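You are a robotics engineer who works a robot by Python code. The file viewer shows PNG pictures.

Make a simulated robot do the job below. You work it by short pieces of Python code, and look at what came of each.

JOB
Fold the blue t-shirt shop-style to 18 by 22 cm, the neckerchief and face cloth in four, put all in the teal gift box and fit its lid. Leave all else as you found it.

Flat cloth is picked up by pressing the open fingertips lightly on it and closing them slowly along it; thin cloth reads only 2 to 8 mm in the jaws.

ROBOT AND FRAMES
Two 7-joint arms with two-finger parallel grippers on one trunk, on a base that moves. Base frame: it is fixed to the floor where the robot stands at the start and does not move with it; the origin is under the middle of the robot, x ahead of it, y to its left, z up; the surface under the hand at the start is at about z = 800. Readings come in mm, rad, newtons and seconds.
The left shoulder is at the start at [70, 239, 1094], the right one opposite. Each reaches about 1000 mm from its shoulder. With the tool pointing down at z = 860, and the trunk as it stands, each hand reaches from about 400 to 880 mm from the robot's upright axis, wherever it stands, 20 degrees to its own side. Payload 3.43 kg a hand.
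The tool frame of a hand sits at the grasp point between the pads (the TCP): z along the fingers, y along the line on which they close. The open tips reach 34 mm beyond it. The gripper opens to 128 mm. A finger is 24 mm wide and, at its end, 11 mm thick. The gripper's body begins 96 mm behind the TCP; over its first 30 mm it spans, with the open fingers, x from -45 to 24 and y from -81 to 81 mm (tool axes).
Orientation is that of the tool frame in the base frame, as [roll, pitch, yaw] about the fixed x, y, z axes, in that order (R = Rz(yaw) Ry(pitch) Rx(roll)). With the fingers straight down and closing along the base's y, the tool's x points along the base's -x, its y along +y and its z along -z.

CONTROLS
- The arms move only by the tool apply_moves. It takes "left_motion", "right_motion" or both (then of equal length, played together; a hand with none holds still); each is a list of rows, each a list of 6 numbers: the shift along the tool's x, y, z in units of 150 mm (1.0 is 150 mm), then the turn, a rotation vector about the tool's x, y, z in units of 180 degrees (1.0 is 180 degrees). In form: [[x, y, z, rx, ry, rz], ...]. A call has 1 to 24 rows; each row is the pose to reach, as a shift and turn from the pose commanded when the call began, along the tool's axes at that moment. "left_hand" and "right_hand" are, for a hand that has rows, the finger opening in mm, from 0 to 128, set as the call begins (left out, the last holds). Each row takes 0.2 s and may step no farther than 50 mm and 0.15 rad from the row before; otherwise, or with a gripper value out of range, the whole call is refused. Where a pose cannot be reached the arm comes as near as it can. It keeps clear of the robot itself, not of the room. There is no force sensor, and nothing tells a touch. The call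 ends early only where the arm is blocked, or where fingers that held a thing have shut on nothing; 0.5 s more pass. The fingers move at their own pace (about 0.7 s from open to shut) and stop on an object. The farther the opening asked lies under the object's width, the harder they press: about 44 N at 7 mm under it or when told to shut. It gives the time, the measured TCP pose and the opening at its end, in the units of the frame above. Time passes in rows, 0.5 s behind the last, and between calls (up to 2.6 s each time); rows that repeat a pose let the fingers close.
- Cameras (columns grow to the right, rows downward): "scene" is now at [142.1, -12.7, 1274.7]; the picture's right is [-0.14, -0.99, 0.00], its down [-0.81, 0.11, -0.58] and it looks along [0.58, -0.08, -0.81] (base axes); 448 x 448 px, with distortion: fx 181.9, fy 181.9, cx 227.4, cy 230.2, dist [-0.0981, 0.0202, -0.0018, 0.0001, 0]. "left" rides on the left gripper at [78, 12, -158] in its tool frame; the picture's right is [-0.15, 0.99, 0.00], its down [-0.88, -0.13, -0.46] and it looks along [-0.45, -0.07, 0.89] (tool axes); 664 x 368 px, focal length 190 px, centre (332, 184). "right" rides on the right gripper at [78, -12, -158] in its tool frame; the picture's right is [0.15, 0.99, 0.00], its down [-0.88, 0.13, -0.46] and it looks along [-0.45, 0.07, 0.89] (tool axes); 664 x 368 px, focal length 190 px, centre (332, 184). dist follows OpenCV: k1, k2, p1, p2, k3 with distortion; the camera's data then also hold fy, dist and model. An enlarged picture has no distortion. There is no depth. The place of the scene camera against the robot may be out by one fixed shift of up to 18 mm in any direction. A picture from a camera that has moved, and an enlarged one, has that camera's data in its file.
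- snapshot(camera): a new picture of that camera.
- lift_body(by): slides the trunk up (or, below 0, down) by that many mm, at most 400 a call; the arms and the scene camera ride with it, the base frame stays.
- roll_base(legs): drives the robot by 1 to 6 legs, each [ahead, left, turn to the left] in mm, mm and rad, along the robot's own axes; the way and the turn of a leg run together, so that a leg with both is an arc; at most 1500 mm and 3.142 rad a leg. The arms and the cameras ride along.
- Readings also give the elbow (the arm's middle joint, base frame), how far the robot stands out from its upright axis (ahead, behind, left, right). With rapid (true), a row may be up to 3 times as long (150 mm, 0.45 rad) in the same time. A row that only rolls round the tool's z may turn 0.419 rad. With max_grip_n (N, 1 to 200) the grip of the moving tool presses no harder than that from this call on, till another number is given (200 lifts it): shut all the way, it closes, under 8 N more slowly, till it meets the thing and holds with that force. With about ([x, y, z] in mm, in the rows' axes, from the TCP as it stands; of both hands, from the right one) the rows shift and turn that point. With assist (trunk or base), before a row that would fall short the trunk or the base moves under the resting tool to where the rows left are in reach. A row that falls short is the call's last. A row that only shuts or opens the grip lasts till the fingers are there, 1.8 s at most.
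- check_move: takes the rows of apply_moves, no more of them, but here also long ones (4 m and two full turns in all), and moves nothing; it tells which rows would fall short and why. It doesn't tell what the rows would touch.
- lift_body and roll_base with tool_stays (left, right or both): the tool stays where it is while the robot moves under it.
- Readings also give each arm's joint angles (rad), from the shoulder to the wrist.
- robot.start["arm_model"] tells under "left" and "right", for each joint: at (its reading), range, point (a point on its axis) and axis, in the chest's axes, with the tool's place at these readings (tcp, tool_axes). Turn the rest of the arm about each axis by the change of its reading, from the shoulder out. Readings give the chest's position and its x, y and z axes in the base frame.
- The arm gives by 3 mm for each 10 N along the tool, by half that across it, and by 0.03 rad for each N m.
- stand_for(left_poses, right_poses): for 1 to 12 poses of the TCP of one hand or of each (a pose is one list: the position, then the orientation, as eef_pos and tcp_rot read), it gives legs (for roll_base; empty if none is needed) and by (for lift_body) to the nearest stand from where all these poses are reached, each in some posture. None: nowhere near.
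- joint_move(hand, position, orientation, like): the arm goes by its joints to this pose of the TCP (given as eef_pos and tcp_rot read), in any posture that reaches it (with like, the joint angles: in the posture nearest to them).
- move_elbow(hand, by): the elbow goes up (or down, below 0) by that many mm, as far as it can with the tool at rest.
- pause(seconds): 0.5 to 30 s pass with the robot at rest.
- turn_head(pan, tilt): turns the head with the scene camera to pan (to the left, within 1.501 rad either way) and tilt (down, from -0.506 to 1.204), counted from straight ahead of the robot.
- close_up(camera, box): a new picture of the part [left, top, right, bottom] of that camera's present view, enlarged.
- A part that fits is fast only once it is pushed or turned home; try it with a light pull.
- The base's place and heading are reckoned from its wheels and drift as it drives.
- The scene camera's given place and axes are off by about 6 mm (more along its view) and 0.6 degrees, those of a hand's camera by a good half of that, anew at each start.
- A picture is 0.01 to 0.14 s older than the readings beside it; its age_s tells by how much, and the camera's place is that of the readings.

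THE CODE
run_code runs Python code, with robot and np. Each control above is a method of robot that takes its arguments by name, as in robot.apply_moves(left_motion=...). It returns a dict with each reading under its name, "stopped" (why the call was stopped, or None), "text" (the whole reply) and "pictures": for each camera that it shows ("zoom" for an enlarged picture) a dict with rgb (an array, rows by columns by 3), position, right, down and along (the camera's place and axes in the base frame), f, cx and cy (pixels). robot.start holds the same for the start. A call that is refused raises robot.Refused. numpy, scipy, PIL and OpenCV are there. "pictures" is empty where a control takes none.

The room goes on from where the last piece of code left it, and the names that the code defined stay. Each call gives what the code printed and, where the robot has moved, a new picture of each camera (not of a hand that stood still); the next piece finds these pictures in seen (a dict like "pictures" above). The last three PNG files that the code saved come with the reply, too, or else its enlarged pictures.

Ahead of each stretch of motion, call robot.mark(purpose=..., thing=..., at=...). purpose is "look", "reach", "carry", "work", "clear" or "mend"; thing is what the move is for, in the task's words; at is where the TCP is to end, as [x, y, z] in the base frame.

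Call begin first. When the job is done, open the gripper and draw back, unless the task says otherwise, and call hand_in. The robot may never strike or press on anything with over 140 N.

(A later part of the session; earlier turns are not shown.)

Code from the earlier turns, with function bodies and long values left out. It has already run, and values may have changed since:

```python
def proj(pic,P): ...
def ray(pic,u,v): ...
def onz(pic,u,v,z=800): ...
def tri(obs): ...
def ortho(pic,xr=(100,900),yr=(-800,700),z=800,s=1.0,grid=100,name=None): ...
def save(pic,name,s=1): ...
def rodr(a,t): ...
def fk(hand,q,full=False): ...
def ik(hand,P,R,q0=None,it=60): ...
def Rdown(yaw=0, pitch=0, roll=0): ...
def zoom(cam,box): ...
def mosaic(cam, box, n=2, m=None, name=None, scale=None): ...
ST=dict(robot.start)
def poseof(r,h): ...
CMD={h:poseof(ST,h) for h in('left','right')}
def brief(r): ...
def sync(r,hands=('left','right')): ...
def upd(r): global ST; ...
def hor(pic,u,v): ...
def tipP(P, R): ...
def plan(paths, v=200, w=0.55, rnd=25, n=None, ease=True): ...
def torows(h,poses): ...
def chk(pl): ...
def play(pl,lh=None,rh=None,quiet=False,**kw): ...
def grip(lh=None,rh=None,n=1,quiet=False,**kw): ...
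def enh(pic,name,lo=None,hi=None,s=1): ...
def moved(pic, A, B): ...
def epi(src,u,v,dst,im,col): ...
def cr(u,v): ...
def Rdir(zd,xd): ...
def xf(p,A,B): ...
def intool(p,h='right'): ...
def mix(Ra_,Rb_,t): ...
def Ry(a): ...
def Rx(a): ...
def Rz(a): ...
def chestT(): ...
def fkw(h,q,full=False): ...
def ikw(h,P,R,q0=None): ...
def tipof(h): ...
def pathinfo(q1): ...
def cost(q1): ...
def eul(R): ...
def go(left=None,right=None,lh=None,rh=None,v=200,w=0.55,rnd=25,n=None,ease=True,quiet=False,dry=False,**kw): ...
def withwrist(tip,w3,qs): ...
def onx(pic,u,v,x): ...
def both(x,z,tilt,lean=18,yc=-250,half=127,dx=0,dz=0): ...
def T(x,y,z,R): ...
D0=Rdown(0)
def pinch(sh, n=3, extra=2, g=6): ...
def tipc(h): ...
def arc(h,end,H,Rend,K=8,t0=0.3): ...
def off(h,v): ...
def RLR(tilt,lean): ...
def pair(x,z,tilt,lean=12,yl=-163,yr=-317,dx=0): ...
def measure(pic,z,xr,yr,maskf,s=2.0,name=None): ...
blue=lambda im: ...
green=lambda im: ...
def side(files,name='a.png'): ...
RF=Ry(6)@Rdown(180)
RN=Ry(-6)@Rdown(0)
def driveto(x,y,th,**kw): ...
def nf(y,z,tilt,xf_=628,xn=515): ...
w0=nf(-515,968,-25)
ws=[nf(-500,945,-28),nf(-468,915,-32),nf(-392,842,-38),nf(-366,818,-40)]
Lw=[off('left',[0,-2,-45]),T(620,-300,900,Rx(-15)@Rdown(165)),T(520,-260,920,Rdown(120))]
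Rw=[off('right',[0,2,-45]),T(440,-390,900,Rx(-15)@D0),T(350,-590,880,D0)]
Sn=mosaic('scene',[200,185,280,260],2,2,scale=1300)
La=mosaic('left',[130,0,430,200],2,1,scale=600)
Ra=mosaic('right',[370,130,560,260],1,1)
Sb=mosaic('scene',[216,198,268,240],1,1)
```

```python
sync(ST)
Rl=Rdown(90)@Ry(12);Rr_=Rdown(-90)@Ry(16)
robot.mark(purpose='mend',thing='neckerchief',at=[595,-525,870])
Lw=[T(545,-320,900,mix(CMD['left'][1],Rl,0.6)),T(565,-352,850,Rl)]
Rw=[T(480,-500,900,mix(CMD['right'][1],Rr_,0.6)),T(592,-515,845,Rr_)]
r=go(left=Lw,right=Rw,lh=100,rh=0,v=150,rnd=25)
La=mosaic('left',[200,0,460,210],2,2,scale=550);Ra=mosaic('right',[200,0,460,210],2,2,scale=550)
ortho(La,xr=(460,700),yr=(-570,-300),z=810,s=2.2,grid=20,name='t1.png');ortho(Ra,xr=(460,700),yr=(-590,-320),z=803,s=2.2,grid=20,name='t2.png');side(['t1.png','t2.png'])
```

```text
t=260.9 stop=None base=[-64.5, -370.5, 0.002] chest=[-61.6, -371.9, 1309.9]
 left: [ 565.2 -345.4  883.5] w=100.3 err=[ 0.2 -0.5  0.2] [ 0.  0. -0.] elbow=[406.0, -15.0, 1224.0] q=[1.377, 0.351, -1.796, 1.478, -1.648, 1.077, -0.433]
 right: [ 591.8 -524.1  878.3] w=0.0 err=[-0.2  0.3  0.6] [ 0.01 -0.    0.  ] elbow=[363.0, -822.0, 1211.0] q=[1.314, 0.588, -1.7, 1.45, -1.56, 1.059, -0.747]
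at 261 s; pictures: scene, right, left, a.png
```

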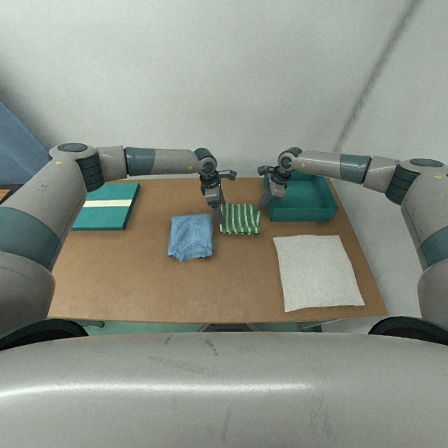

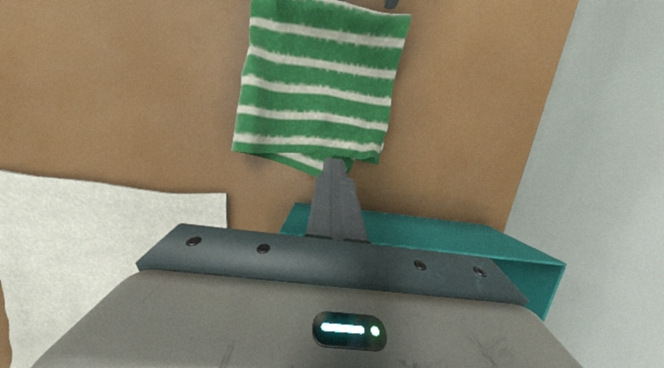

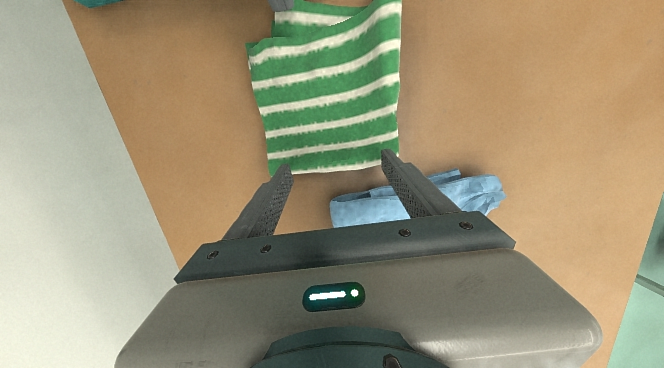

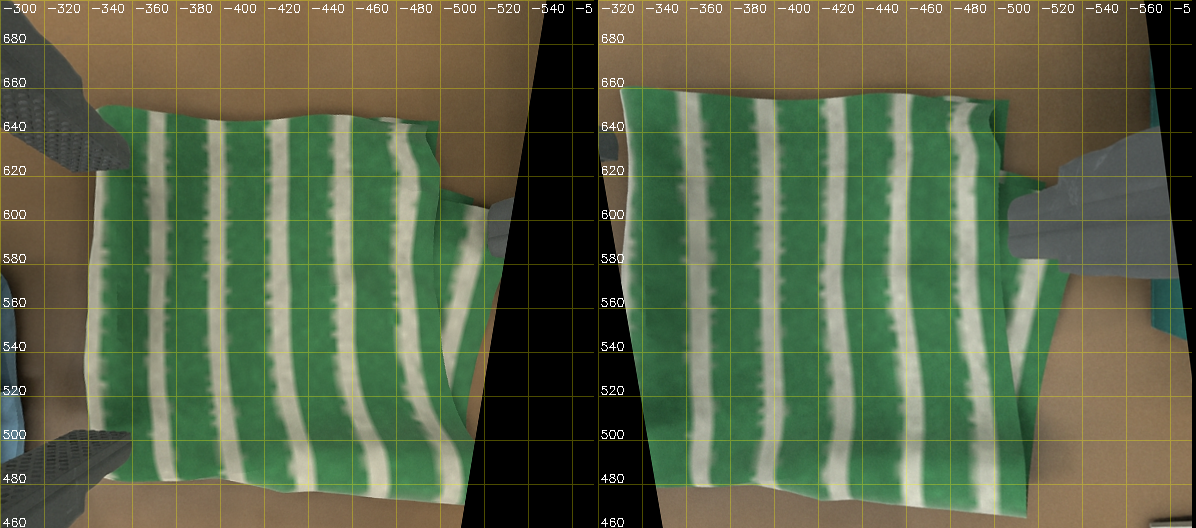

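```python
sync(ST)
r=go(left=[T(565,-357,806.5,Rl)],right=[T(596,-518,803.2,Rr_)],v=50)
r=go(right=[T(618,-510,803.2,Rr_),T(634,-499,803.2,Rr_)],v=35,rnd=5)
Sb=mosaic('scene',[216,194,272,240],1,1);save(Sb,'b.png',1.6)
Ra=mosaic('right',[210,60,410,210],1,1,name='a.png')
```

```text
t=262.5 stop=None base=[-64.5, -370.5, 0.002] chest=[-62.0, -371.9, 1310.0]
 left: [ 564.6 -349.6  840. ] w=100.3 err=[-0.4  0.3  0.2] [ 0.  0. -0.] elbow=[403.0, -27.0, 1196.0] q=[1.312, 0.319, -1.812, 1.405, -1.681, 1.031, -0.461]
 right: [ 596.  -527.3  837.1] w=0.0 err=[0.  0.1 1.2] [-0.  0.  0.] elbow=[363.0, -809.0, 1188.0] q=[1.257, 0.557, -1.707, 1.363, -1.576, 1.021, -0.801]
t=264.5 stop=None base=[-64.5, -370.5, 0.002] chest=[-61.9, -371.7, 1309.9]
 left: [ 564.8 -349.7  839.7] w=100.3 err=[-0.2  0.2 -0.1] [ 0.  0. -0.] elbow=[403.0, -28.0, 1196.0] q=[1.312, 0.319, -1.812, 1.405, -1.682, 1.031, -0.459]
 right: [ 634.1 -508.   837.1] w=0.0 err=[0.1 0.4 1.2] [-0.  0.  0.] elbow=[380.0, -769.0, 1183.0] q=[1.255, 0.454, -1.679, 1.178, -1.524, 1.054, -0.895]
at 265 s; pictures: scene, right, left, b.png, a.png
```

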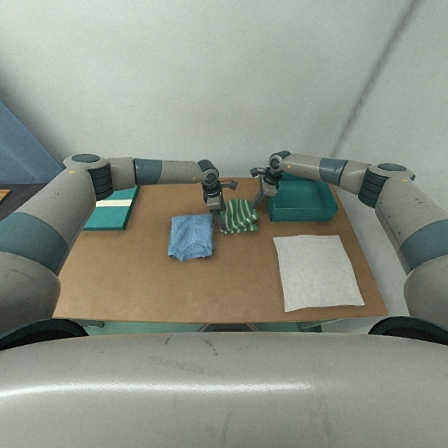

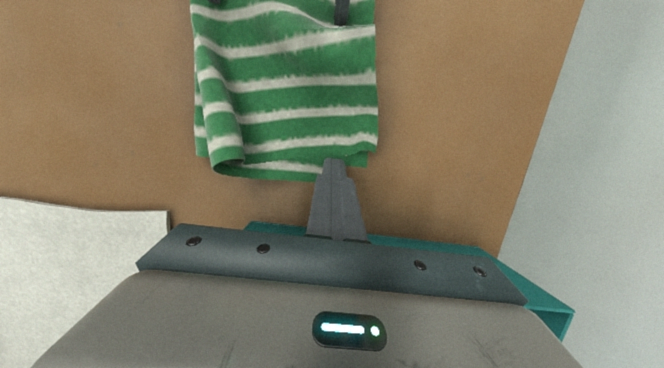

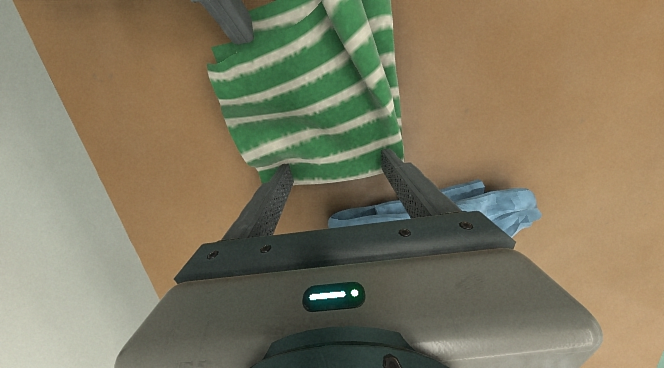

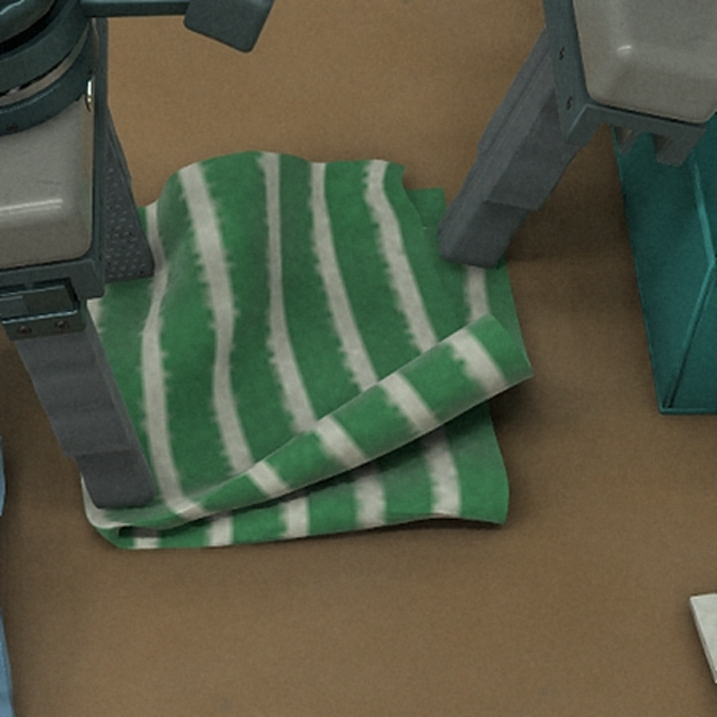

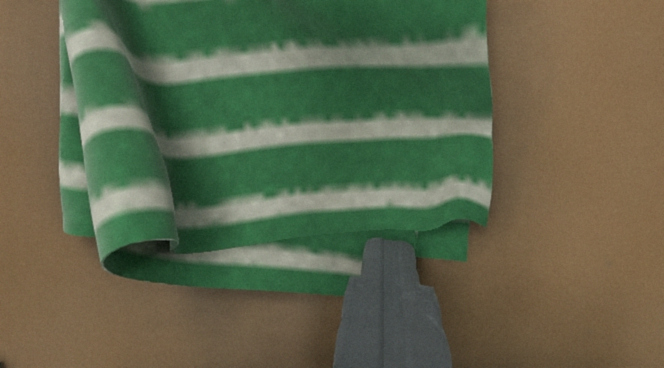

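```python
Sb2=dict(Sb)
for nm,obs in [('roll far',[(Ra,178,243),(Sb2,490/1.6,316/1.6)]),('roll near',[(Ra,102,262),(Sb2,532/1.6,377/1.6)]),('bottom near',[(Ra,64,232),(Sb2,506/1.6,523/1.6)]),('top corner',[(Ra,487,225),(Sb2,403/1.6,165/1.6)]),('bottom far',[(Ra,467,261),(Sb2,443/1.6,190/1.6)])]:
    p,e=tri(obs);print(nm,p,e)
ortho(Ra,xr=(460,700),yr=(-560,-380),z=808,s=3,grid=20,name='a.png');
```

```text
roll far [ 561.75 -496.12  856.11] [0.6, 0.6]
roll near [ 535.07 -508.4   852.97] [1.1, 1.1]
bottom near [ 496.37 -503.27  811.72] [1.3, 1.3]
top corner [ 676.98 -474.66  812.62] [1.1, 1.1]
bottom far [ 673.79 -492.76  800.44] [0.9, 0.9]
at 265 s; pictures: a.png
```

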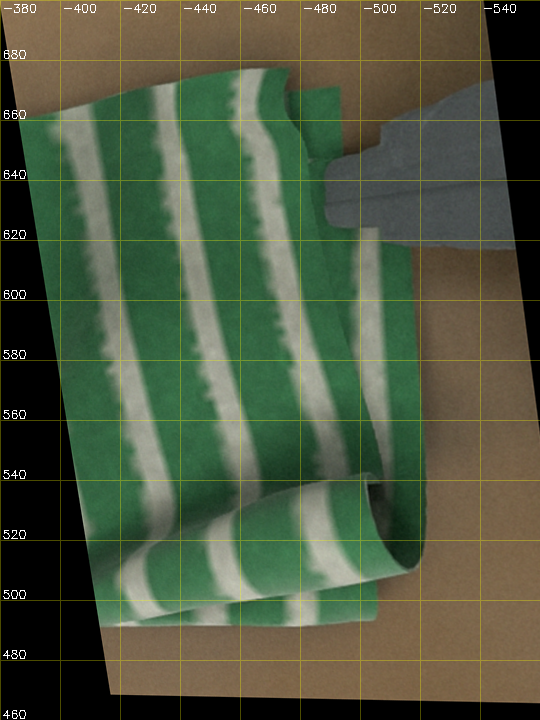

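```python
Rp=Ry(4)@Rdown(-90)
Lw=[T(565,-350,850,Rl),T(500,-290,890,Rl),T(440,-250,900,Rdown(90))]
Rw=[T(632,-500,835,Rr_),T(580,-478,842,Rp),T(574,-476,805,Rp)]
r=go(left=Lw,right=Rw,v=90,rnd=8)
d=np.array([-40,0,2.8])
r=play({'right':[(CMD['right'][0]+d*f,CMD['right'][1]) for f in(0.42,0.84,1)]},rh=80)
Sb=mosaic('scene',[216,194,272,240],1,1);save(Sb,'b.png',1.6)
Ra=mosaic('right',[230,20,470,210],1,1,name='a.png')
```

```text
t=267.9 stop=None base=[-64.5, -370.5, 0.002] chest=[-61.9, -371.0, 1311.0]
 left: [ 440.4 -248.4  933.5] w=100.3 err=[ 0.4  1.6 -0.5] [-0. -0. -0.] elbow=[380.0, 69.0, 1276.0] q=[1.504, 0.559, -1.892, 2.019, -1.789, 1.276, -0.066]
 right: [ 576.8 -475.5  838.7] w=0.0 err=[ 0.4  0.5 -0.2] [-0.01 -0.   -0.01] elbow=[403.0, -726.0, 1208.0] q=[1.339, 0.344, -1.838, 1.326, -1.656, 1.223, -0.546]
t=269.3 stop=None base=[-64.5, -370.5, 0.002] chest=[-62.0, -371.1, 1311.0]
 left: [ 440.  -248.4  933.6] w=100.3 err=[ 0.   1.6 -0.4] [-0. -0. -0.] elbow=[380.0, 69.0, 1276.0] q=[1.504, 0.559, -1.892, 2.019, -1.789, 1.276, -0.066]
 right: [ 536.3 -475.1  841.8] w=79.9 err=[-0.1  0.9  0.1] [-0.01 -0.   -0.  ] elbow=[397.0, -747.0, 1211.0] q=[1.344, 0.396, -1.855, 1.497, -1.705, 1.222, -0.419]
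at 269 s; pictures: scene, right, left, b.png, a.png
```

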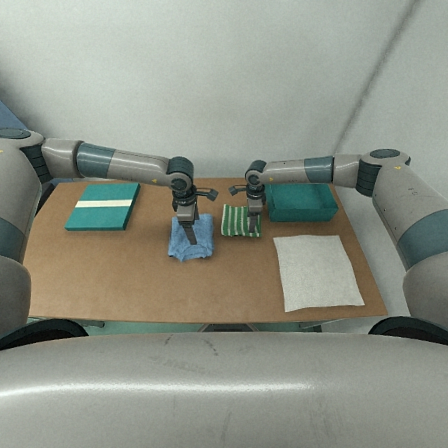

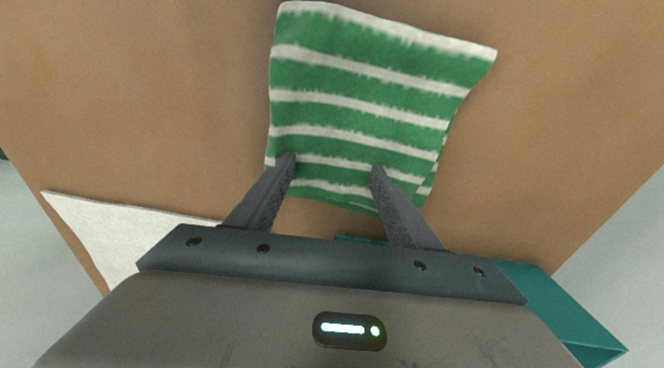

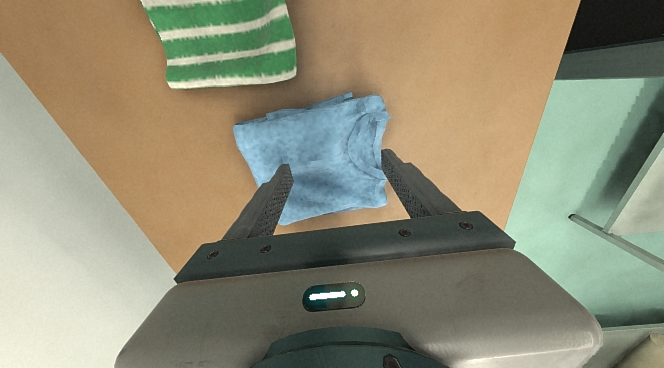

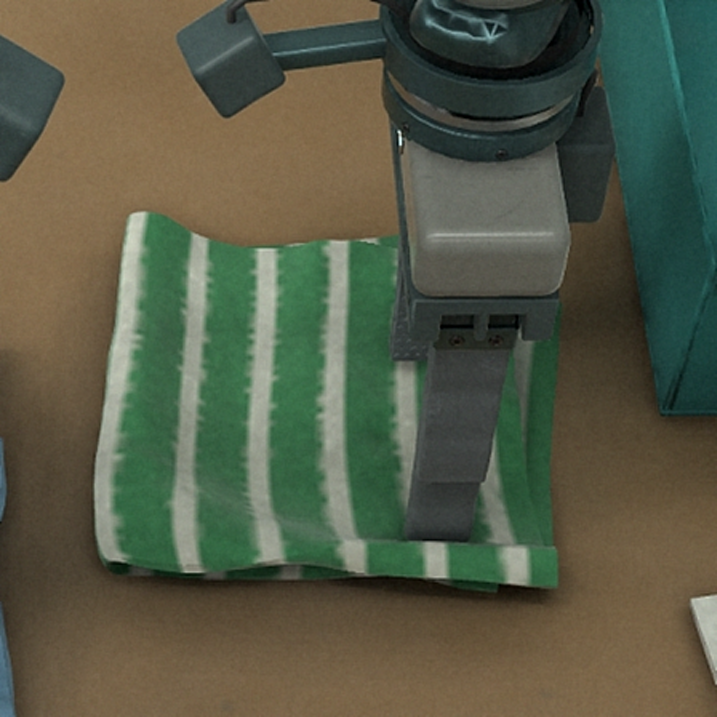

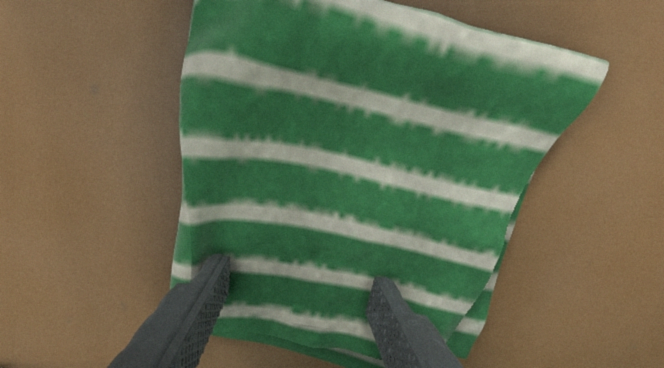

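```python
robot.mark(purpose='clear',thing='neckerchief',at=[480,-520,920])
r=go(right=[T(534,-476,850,Rp),T(470,-540,890,Rdown(-90))],v=130,quiet=True)
robot.mark(purpose='reach',thing='face cloth',at=[325,-598,840])
r=driveto(-88,-265,0.002)
Sb=mosaic('scene',[228,194,290,244],1,1);save(Sb,'b.png',1.6)
Sn=mosaic('scene',[220,185,410,335],2,2,scale=600)
ortho(Sn,xr=(100,720),yr=(-1000,-280),z=804,s=1.3,grid=50,name='a.png');
```

```text
t=273.2 stop=None base=[-89.5, -268.9, 0.004] chest=[-86.0, -266.9, 1311.2]
 left: [ 416.1 -143.1  933.6] w=100.3 err=[0. 0. 0.] [0. 0. 0.] elbow=[357.0, 174.0, 1280.0] q=[1.515, 0.555, -1.906, 2.018, -1.785, 1.265, -0.065]
 right: [ 446.4 -433.5  923.8] w=79.9 err=[0. 0. 0.] [0. 0. 0.] elbow=[338.0, -736.0, 1269.0] q=[1.48, 0.642, -1.871, 1.939, -1.775, 1.271, -0.229]
at 273 s; pictures: scene, right, left, b.png, a.png
```

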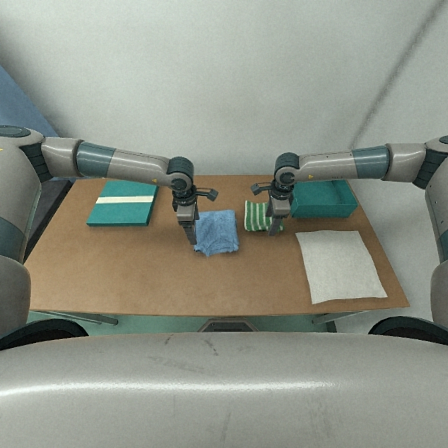

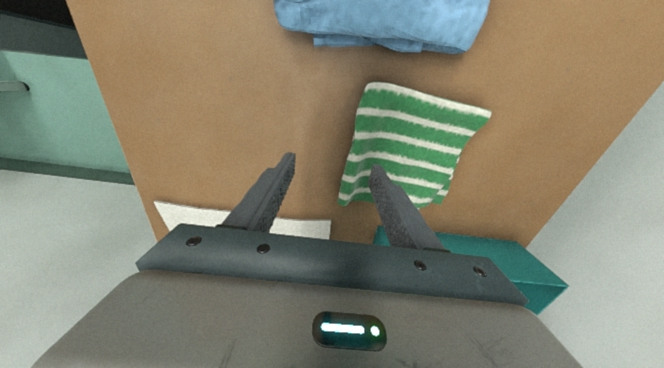

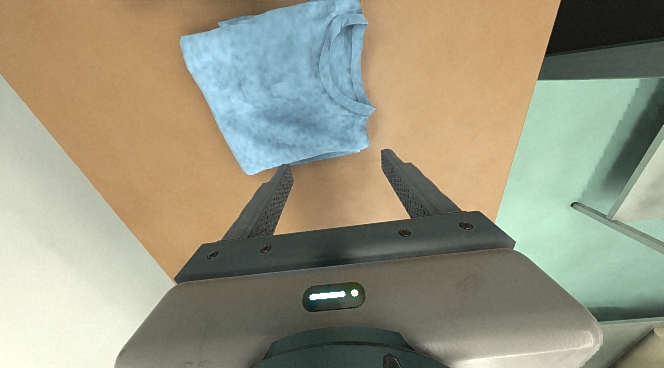

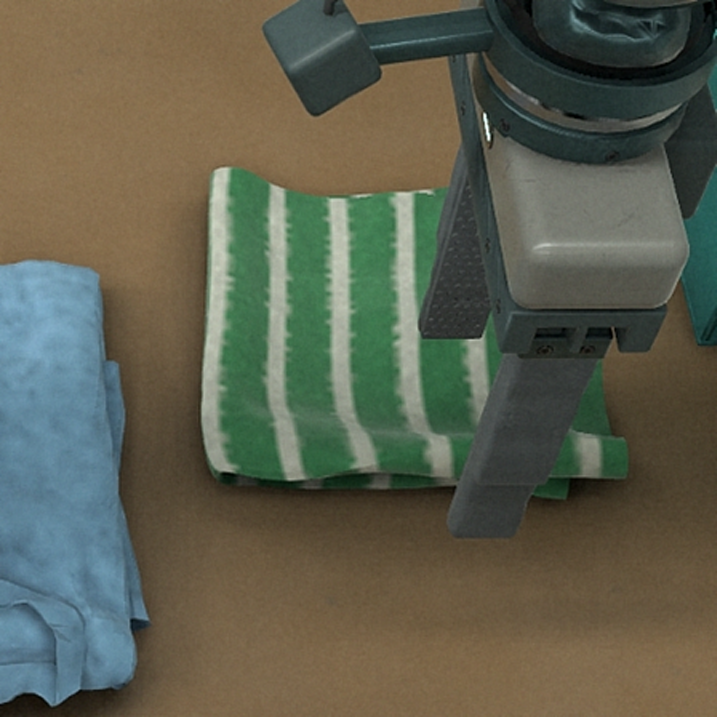

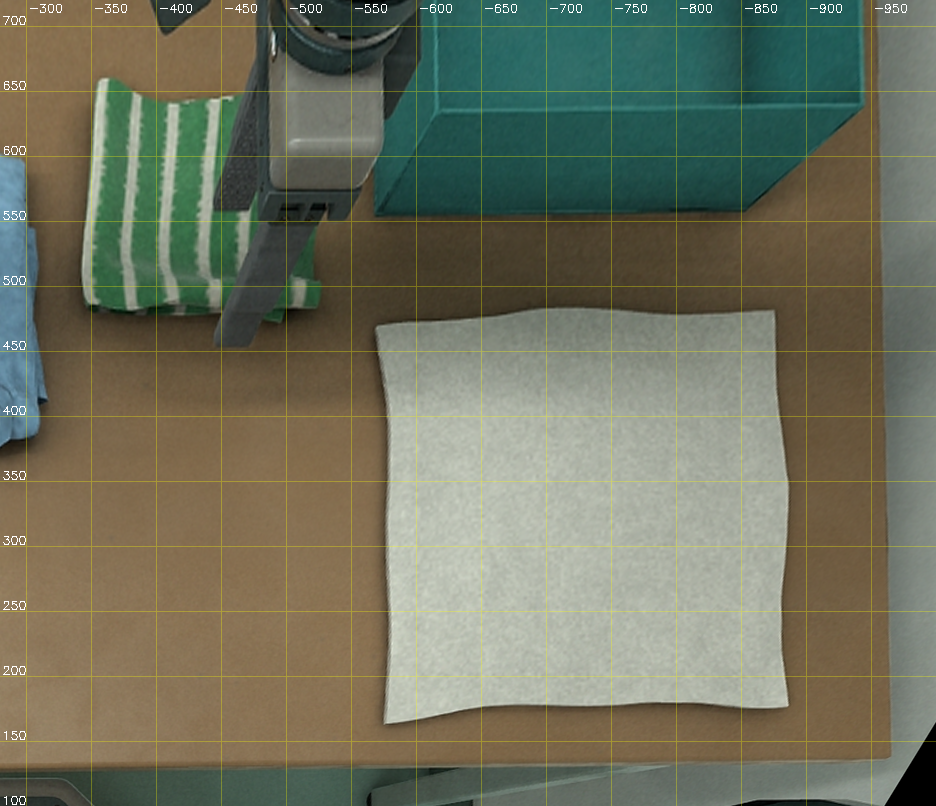

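```python
Rd=Rdown(-90)
robot.mark(purpose='reach',thing='face cloth',at=[320,-596,836])
r=go(right=[T(335,-585,850,Rd),T(320,-596,820,Rd),T(320,-596,801.5,Rd)],rh=120,v=110,rnd=8)
Sb=mosaic('scene',[236,192,296,244],1,1);save(Sb,'b.png',1.6)
```

```text
t=276.4 stop=None base=[-89.5, -268.9, 0.004] chest=[-87.5, -266.8, 1311.8]
 left: [ 415.6 -142.9  933.8] w=100.3 err=[-0.5  0.2  0.2] [0. 0. 0.] elbow=[357.0, 174.0, 1279.0] q=[1.513, 0.555, -1.906, 2.014, -1.785, 1.264, -0.068]
 right: [ 319.9 -596.3  837.9] w=119.9 err=[-0.1 -0.3  2.4] [ 0. -0.  0.] elbow=[199.0, -867.0, 1240.0] q=[1.314, 1.072, -2.023, 2.175, -2.108, 1.11, -0.307]
at 276 s; pictures: scene, right, b.png
```

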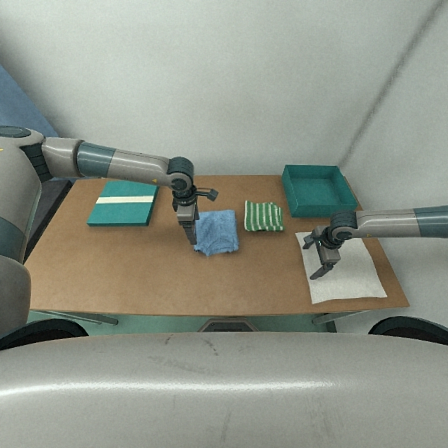

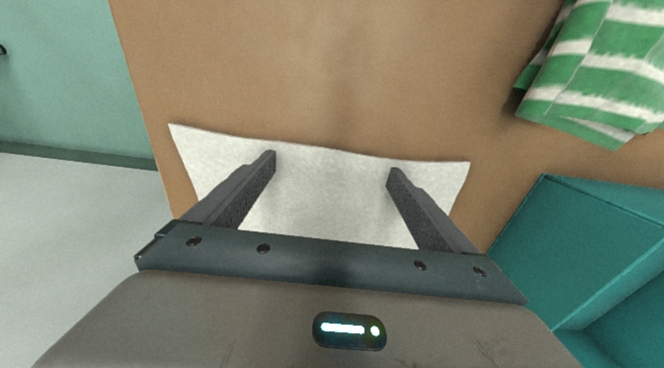

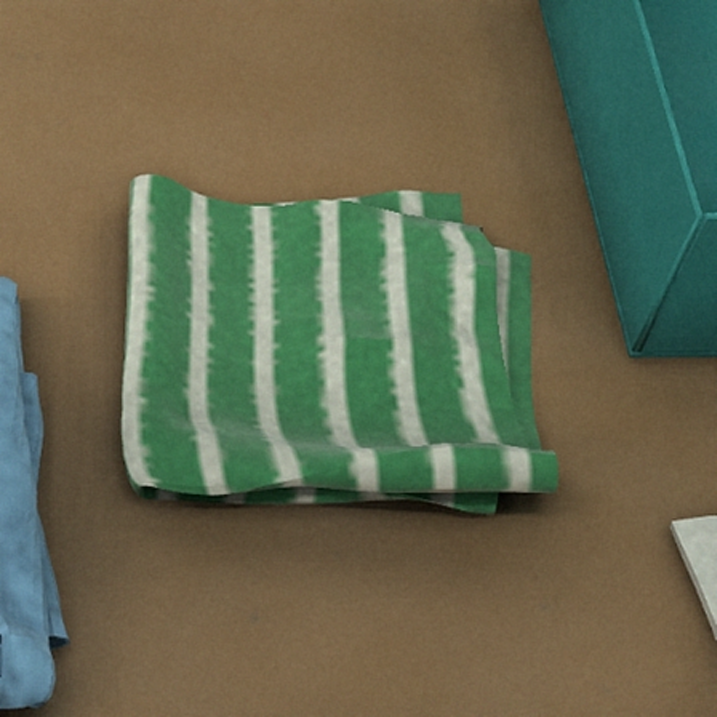

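```python
print(brief(ST))
s=robot.snapshot(camera='scene')['pictures']['scene']
r_=robot.snapshot(camera='right')['pictures']['right']
print(tipof('right'),tipof('left'))
save(s['rgb'],'s.png') if False else None
from PIL import Image
Image.fromarray(s['rgb']).resize((896,896),Image.LANCZOS).save('s.png')
Image.fromarray(r_['rgb']).resize((1328,736),Image.LANCZOS).save('r.png')
```

```text
t=276.4 stop=None base=[-89.5, -268.9, 0.004] chest=[-87.5, -266.8, 1311.8]
 left: [ 415.6 -142.9  933.8] w=100.3 err=[-0.5  0.2  0.2] [0. 0. 0.] elbow=[357.0, 174.0, 1279.0] q=[1.513, 0.555, -1.906, 2.014, -1.785, 1.264, -0.068]
 right: [ 319.9 -596.3  837.9] w=119.9 err=[-0.1 -0.3  2.4] [ 0. -0.  0.] elbow=[199.0, -867.0, 1240.0] q=[1.314, 1.072, -2.023, 2.175, -2.108, 1.11, -0.307]
None
[ 320.02 -596.3   803.9 ] [ 415.65 -142.9   899.8 ]
at 276 s; pictures: s.png, r.png
```

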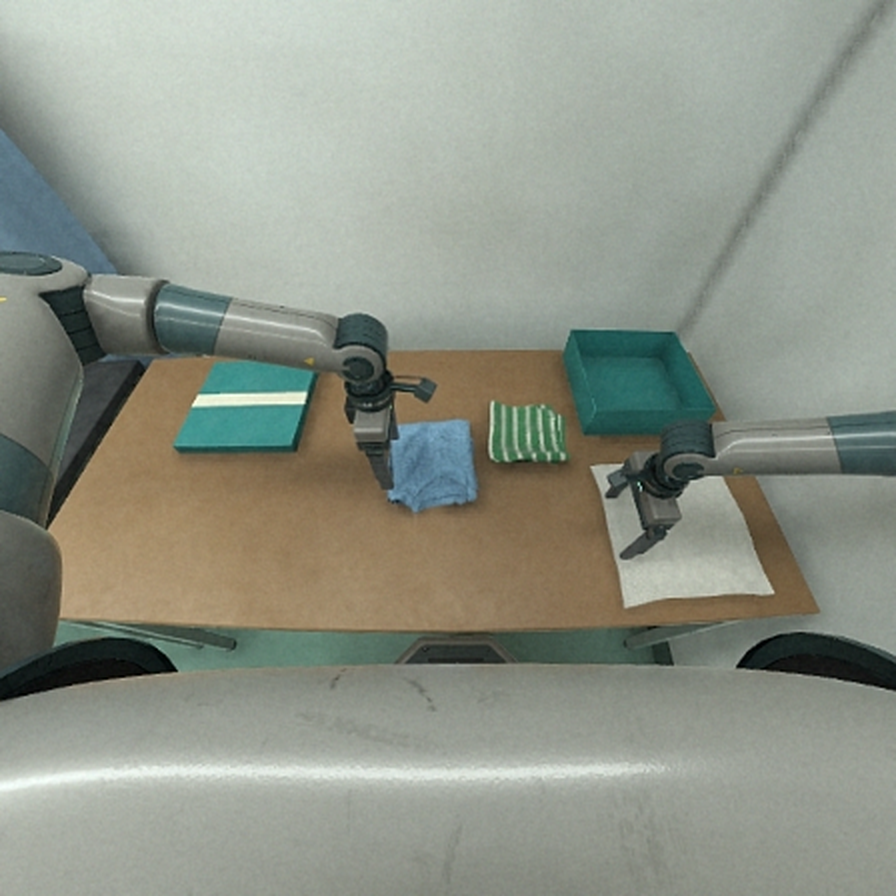

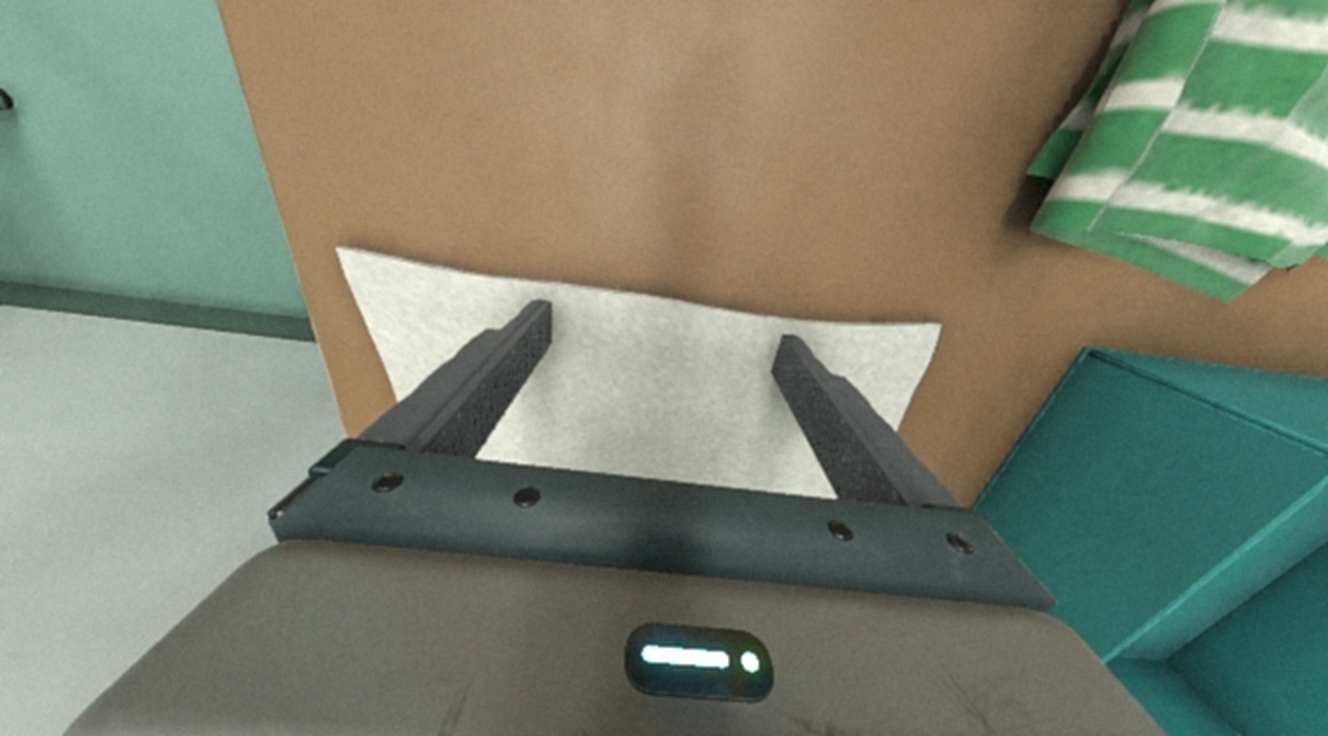

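```python
s=robot.snapshot(camera='scene')['pictures']['scene']
ortho(s,(100,900),(-1000,0),803,1.2,100,'o.png')
```

```text
at 276 s; pictures: o.png
```

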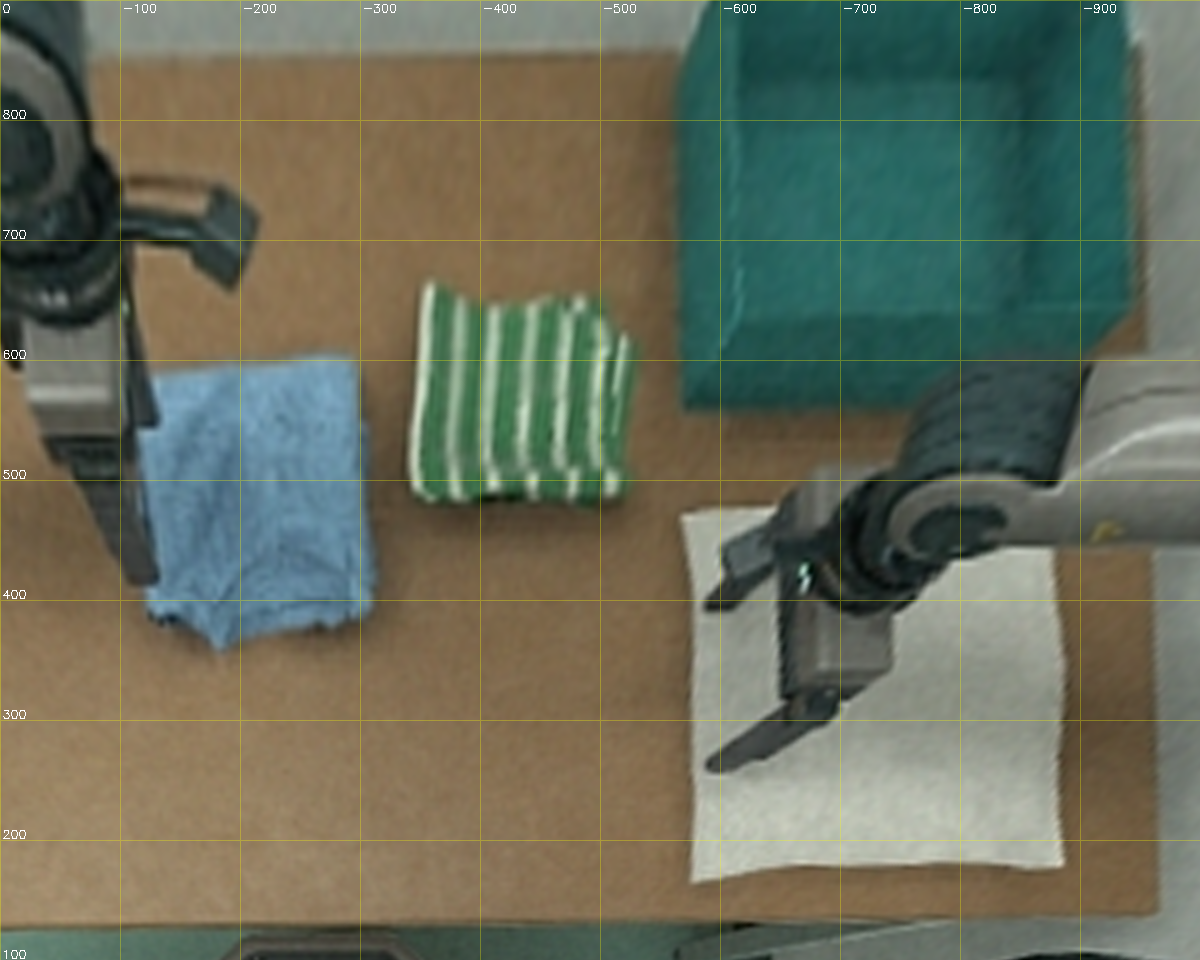

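```python
Rd=Rdown(-90)
robot.mark(purpose='work',thing='face cloth',at=[302,-361,835.5])
r=go(right=[T(304,-520,801.5,Rd),T(302,-361,801.5,Rd)],v=150)
s=robot.snapshot(camera='scene')['pictures']['scene']
ortho(s,(100,700),(-800,-100),803,1.6,50,'o.png')
```

```text
t=279.0 stop=None base=[-89.5, -268.9, 0.004] chest=[-87.0, -266.1, 1311.1]
 left: [ 415.6 -142.5  933.7] w=100.3 err=[-0.5  0.6  0.1] [0. 0. 0.] elbow=[357.0, 174.0, 1279.0] q=[1.515, 0.555, -1.904, 2.018, -1.784, 1.265, -0.066]
 right: [ 302.1 -360.8  837.8] w=119.9 err=[0.1 0.2 2.3] [-0. -0. -0.] elbow=[342.0, -683.0, 1167.0] q=[1.222, 0.499, -1.92, 2.171, -2.133, 1.349, 0.225]
at 279 s; pictures: scene, right, o.png
```

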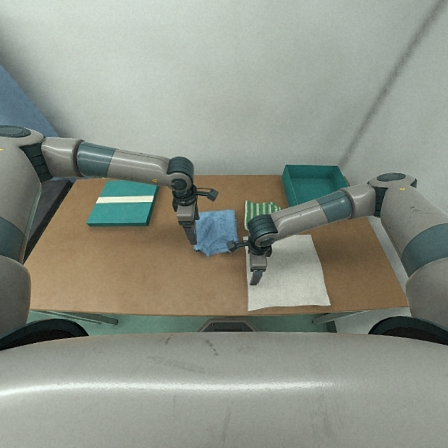

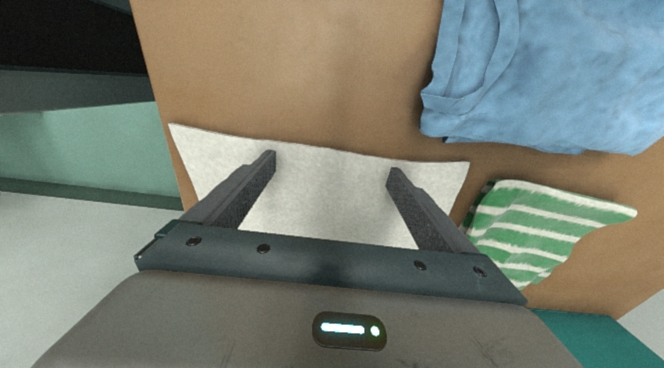

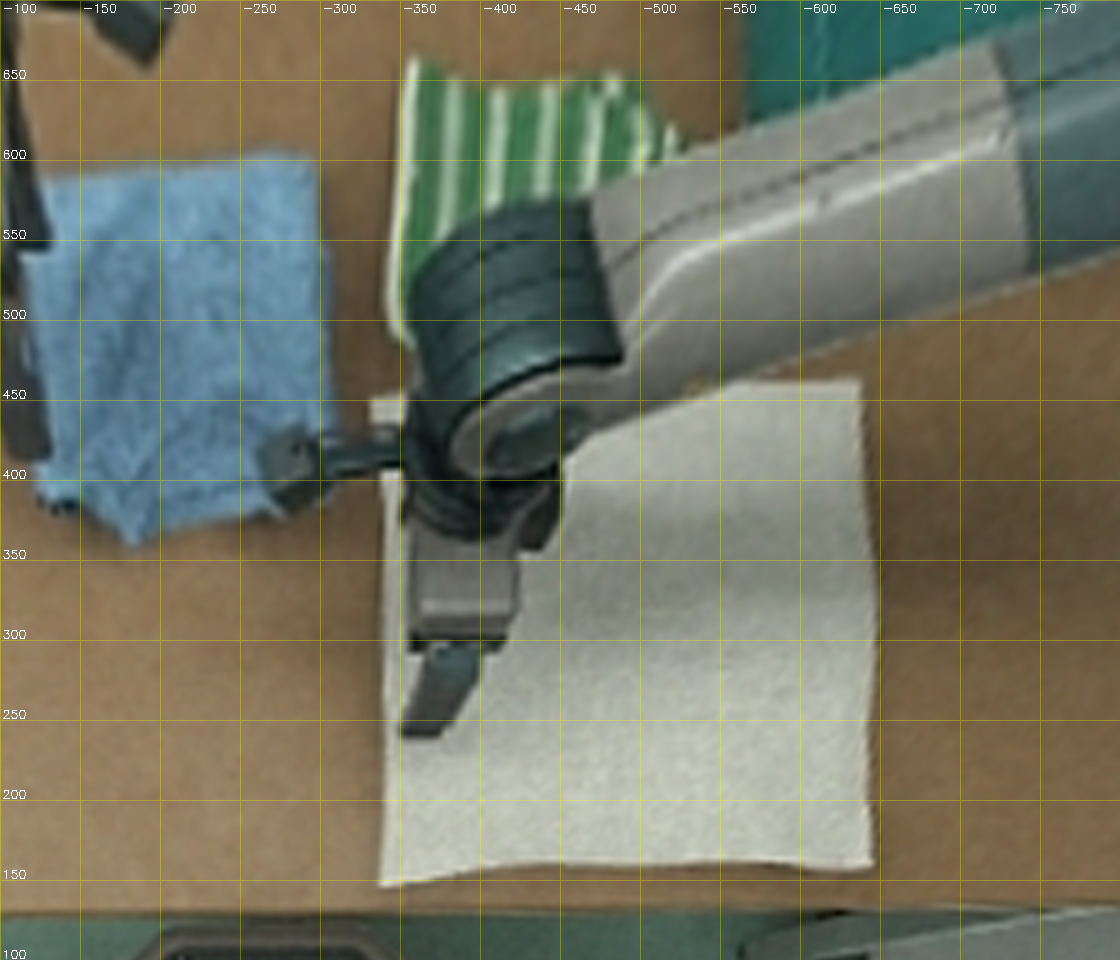

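```python
pr=robot.snapshot(camera='right')['pictures']['right']
print(onz(pr,168,123,803.5),onz(pr,469,162,803.5),onz(pr,322,148,803.5))
print(robot.start['arm_model']['left'].keys() if isinstance(robot.start['arm_model']['left'],dict) else None)
am=robot.start['arm_model']['right']
print({k:(v if k!='joints' else [j['range'] for j in v]) for k,v in am.items()})
```

```text
[ 137.04 -337.6   803.5 ] [ 447.99 -333.05  803.5 ] [ 289.16 -340.66  803.5 ]
dict_keys(['at', 'range', 'point', 'axis', 'slides', 'tcp', 'tool_axes'])
{'at': [1.85075, 0.76445, -1.63188, 1.51023, -1.37916, 1.71269, -2.38866], 'range': [[-1.15192, 2.96706], [-0.40143, 2.56563], [-2.56563, 2.56563], [0.03491, 2.51327], [-2.86234, 2.86234], [-2.00713, 2.00713], [-3.00197, 3.00197]], 'point': [[64.9, -162.9, 0.7], [64.9, -239.1, 0.8], [153.9, -328.0, 26.8], [383.8, -512.0, 92.1], [482.7, -463.1, 114.3], [647.7, -308.0, 148.0], [648.1, -308.1, 93.0]], 'axis': [[0.0, -1.0, 0.0003], [0.2808, -0.0003, -0.9598], [0.6927, -0.6921, 0.2029], [-0.2397, 0.0444, 0.9698], [0.7209, 0.6773, 0.1472], [-0.6841, 0.7294, -0.0061], [0.0084, -0.0005, -1.0]], 'slides': [False, False, False, False, False, False, False], 'tcp': [649.7, -308.2, -88.0], 'tool_axes': [[-1.0, -0.0004, -0.0084], [-0.0004, 1.0, -0.0005], [0.0084, -0.0005, -1.0]]}
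at 279 s; pictures: none, as the robot has not moved
```

```python
z1=robot.close_up(camera='right',box=[150,100,316,192])['pictures']['zoom']
z2=robot.close_up(camera='right',box=[340,130,506,222])['pictures']['zoom']
print(z1['rgb'].shape)
Image.fromarray(np.hstack([z1['rgb'],z2['rgb']])).save('a.png')
for dx in(-60,60):
    for dy in (12,-12):
        P=np.array([[302.1+dx,-360.8+dy,803.8]])
        print(dx,dy,proj(z1,P),proj(z2,P)+[z1['rgb'].shape[1],0])
```

```text
(368, 664, 3)
-60 12 [[504.51 196.85]] [[408.51  76.85]]
-60 -12 [[503.41 281.02]] [[407.41 161.02]]
60 12 [[951.51 259.27]] [[855.51 139.27]]
60 -12 [[928.1  337.15]] [[832.1  217.15]]
at 279 s; pictures: a.png
```

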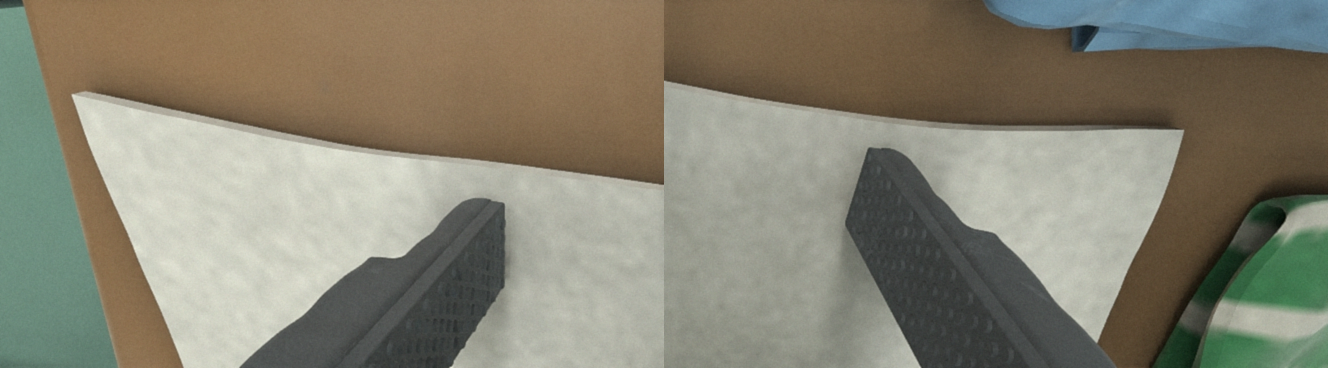

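```python
a=onz(z1,72,95,804);b=onz(z2,1184-664,130,804);print(a,b,(a+b)/2)
Rl,Rr_=RLR(0,0)
xm=294
pl=go(left=[T(380,-220,905,Rl),T(xm+2,-340,880,Rl),T(xm+2,-392,845,Rl)],right=[T(302,-400,845,Rr_),T(xm+8,-570,850,Rr_),T(xm+8,-597,845,Rr_)],dry=True)
def elb(pl):
    for h in pl:
        q=np.array(ST['joint angles'][h]) if 'joint angles' in ST else None
        print(h,q)
print([k for k in ST])
```

```text
[ 137.31 -338.21  804.  ] [ 448.88 -333.32  804.  ] [ 293.09 -335.76  804.  ]
10 rows every row is in reach
['stopped', 'text', 'time_s', 'left_eef_pos', 'left_tcp_rot', 'left_gripper_width', 'left_joint angles', 'left_elbow', 'right_eef_pos', 'right_tcp_rot', 'right_gripper_width', 'right_joint angles', 'right_elbow', 'trunk travel left (down, up)', 'robot x, y, heading', 'stands out', 'chest position', 'chest axes', 'head pan, tilt', 'pictures', 'arm_model', "left joints allow a turn about the tool's z of", "right joints allow a turn about the tool's z of", 'left hand out of reach, approached as far as the arm can']
at 279 s; pictures: scene
```

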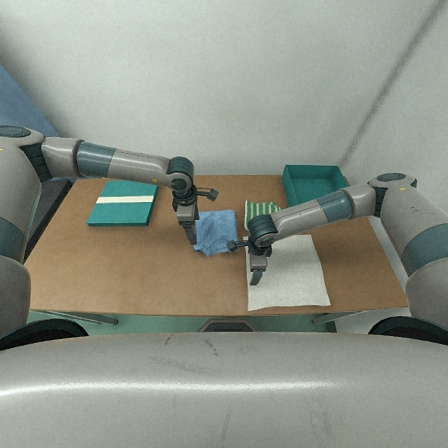

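```python
robot.mark(purpose='reach',thing='face cloth',at=[300,-597,874])
r=go(left=[T(410,-150,900,Rl),T(370,-230,895,Rl),T(xm+6,-345,870,Rl),T(xm+2,-391,840,Rl)],
     right=[T(302,-364,825,Rr_),T(302,-450,850,Rr_),T(xm+6,-565,850,Rr_),T(xm+6,-597,840,Rr_)],lh=56,rnd=15)
pl_=robot.snapshot(camera='left')['pictures']['left'];pr=robot.snapshot(camera='right')['pictures']['right']
s=robot.snapshot(camera='scene')['pictures']['scene']
ortho(pl_,(100,500),(-700,-300),804,1.6,50,'a.png');ortho(pr,(100,500),(-700,-300),804,1.6,50,'b.png');side(['a.png','b.png'],'o.png')
```

```text
t=281.7 stop=None base=[-89.5, -268.9, 0.004] chest=[-87.2, -268.6, 1311.4]
 left: [ 295.8 -391.3  874.1] w=55.5 err=[-0.2 -0.3  0.1] [0. 0. 0.] elbow=[389.0, -77.0, 1198.0] q=[1.326, -0.049, -1.899, 1.841, -1.902, 1.344, 0.4]
 right: [ 299.3 -596.9  874.3] w=119.9 err=[-0.7  0.1  0.3] [ 0. -0.  0.] elbow=[180.0, -880.0, 1254.0] q=[1.354, 1.133, -1.997, 2.292, -2.084, 1.183, -0.286]
at 282 s; pictures: scene, right, left, o.png
```

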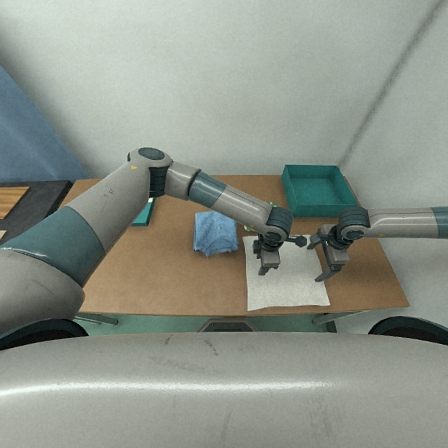

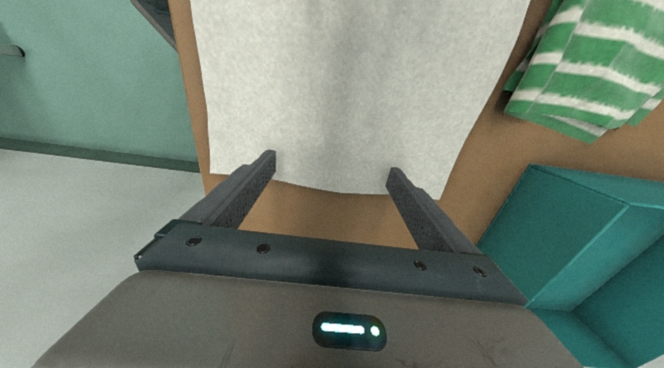

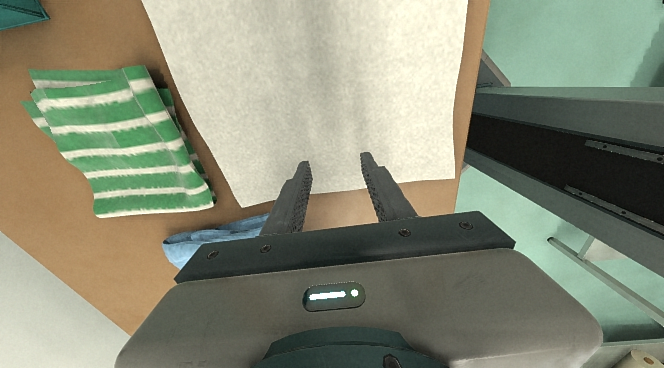

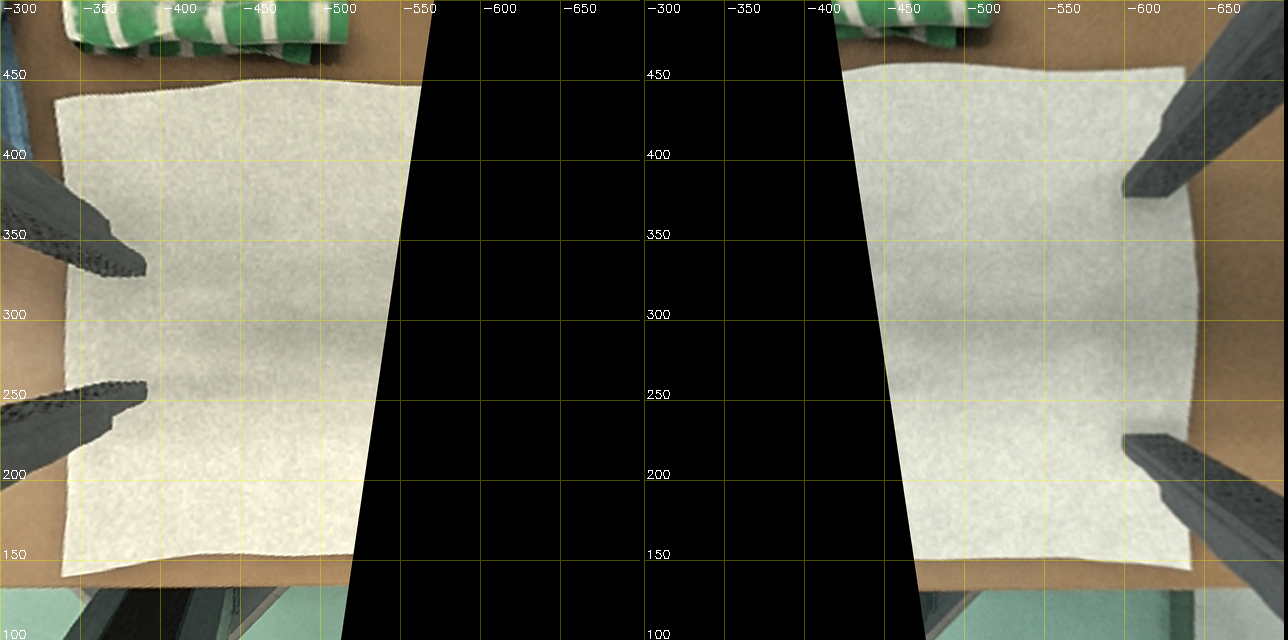

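```python
robot.mark(purpose='reach',thing='face cloth',at=[301,-597,835.5])
r=go(left=[T(297.5,-391,822,Rl),T(297.5,-391,801.7,Rl)],right=[T(301.5,-597,822,Rr_),T(301.5,-597,801.7,Rr_)],rh=56,v=45,rnd=3)
print(tipof('left'),tipof('right'))
robot.mark(purpose='work',thing='face cloth',at=[301,-597,835.5])
r=pinch({'left':[0,0,0],'right':[0,0,0]},n=3,extra=2,g=6)
pl_=robot.snapshot(camera='left')['pictures']['left'];pr=robot.snapshot(camera='right')['pictures']['right']
ortho(pl_,(100,500),(-700,-300),804,1.6,50,'a.png');ortho(pr,(100,500),(-700,-300),804,1.6,50,'b.png');side(['a.png','b.png'],'o.png')
```

```text
t=283.1 stop=None base=[-89.5, -268.9, 0.004] chest=[-87.6, -268.4, 1311.7]
 left: [ 297.3 -391.   838.3] w=55.5 err=[-0.2  0.   2.6] [ 0. -0.  0.] elbow=[382.0, -78.0, 1175.0] q=[1.272, -0.052, -1.939, 1.785, -1.955, 1.307, 0.374]
 right: [ 301.3 -597.2  837.9] w=55.9 err=[-0.2 -0.2  2.2] [ 0.  0. -0.] elbow=[187.0, -873.0, 1235.0] q=[1.279, 1.1, -2.004, 2.22, -2.143, 1.127, -0.284]
[ 297.35 -391.    804.3 ] [ 301.29 -597.06  803.9 ]
t=287.7 stop=None base=[-89.5, -268.9, 0.004] chest=[-88.1, -268.2, 1311.2]
 left: [ 297.4 -392.   838.2] w=15.5 err=[-0.1 -1.   2.5] [ 0.  0. -0.] elbow=[382.0, -79.0, 1175.0] q=[1.272, -0.054, -1.937, 1.778, -1.946, 1.307, 0.361]
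 right: [ 301.9 -596.3  838.1] w=8.9 err=[0.4 0.7 2.4] [ 0. -0.  0.] elbow=[190.0, -872.0, 1236.0] q=[1.292, 1.093, -2.016, 2.22, -2.142, 1.127, -0.281]
at 288 s; pictures: scene, right, left, o.png
```

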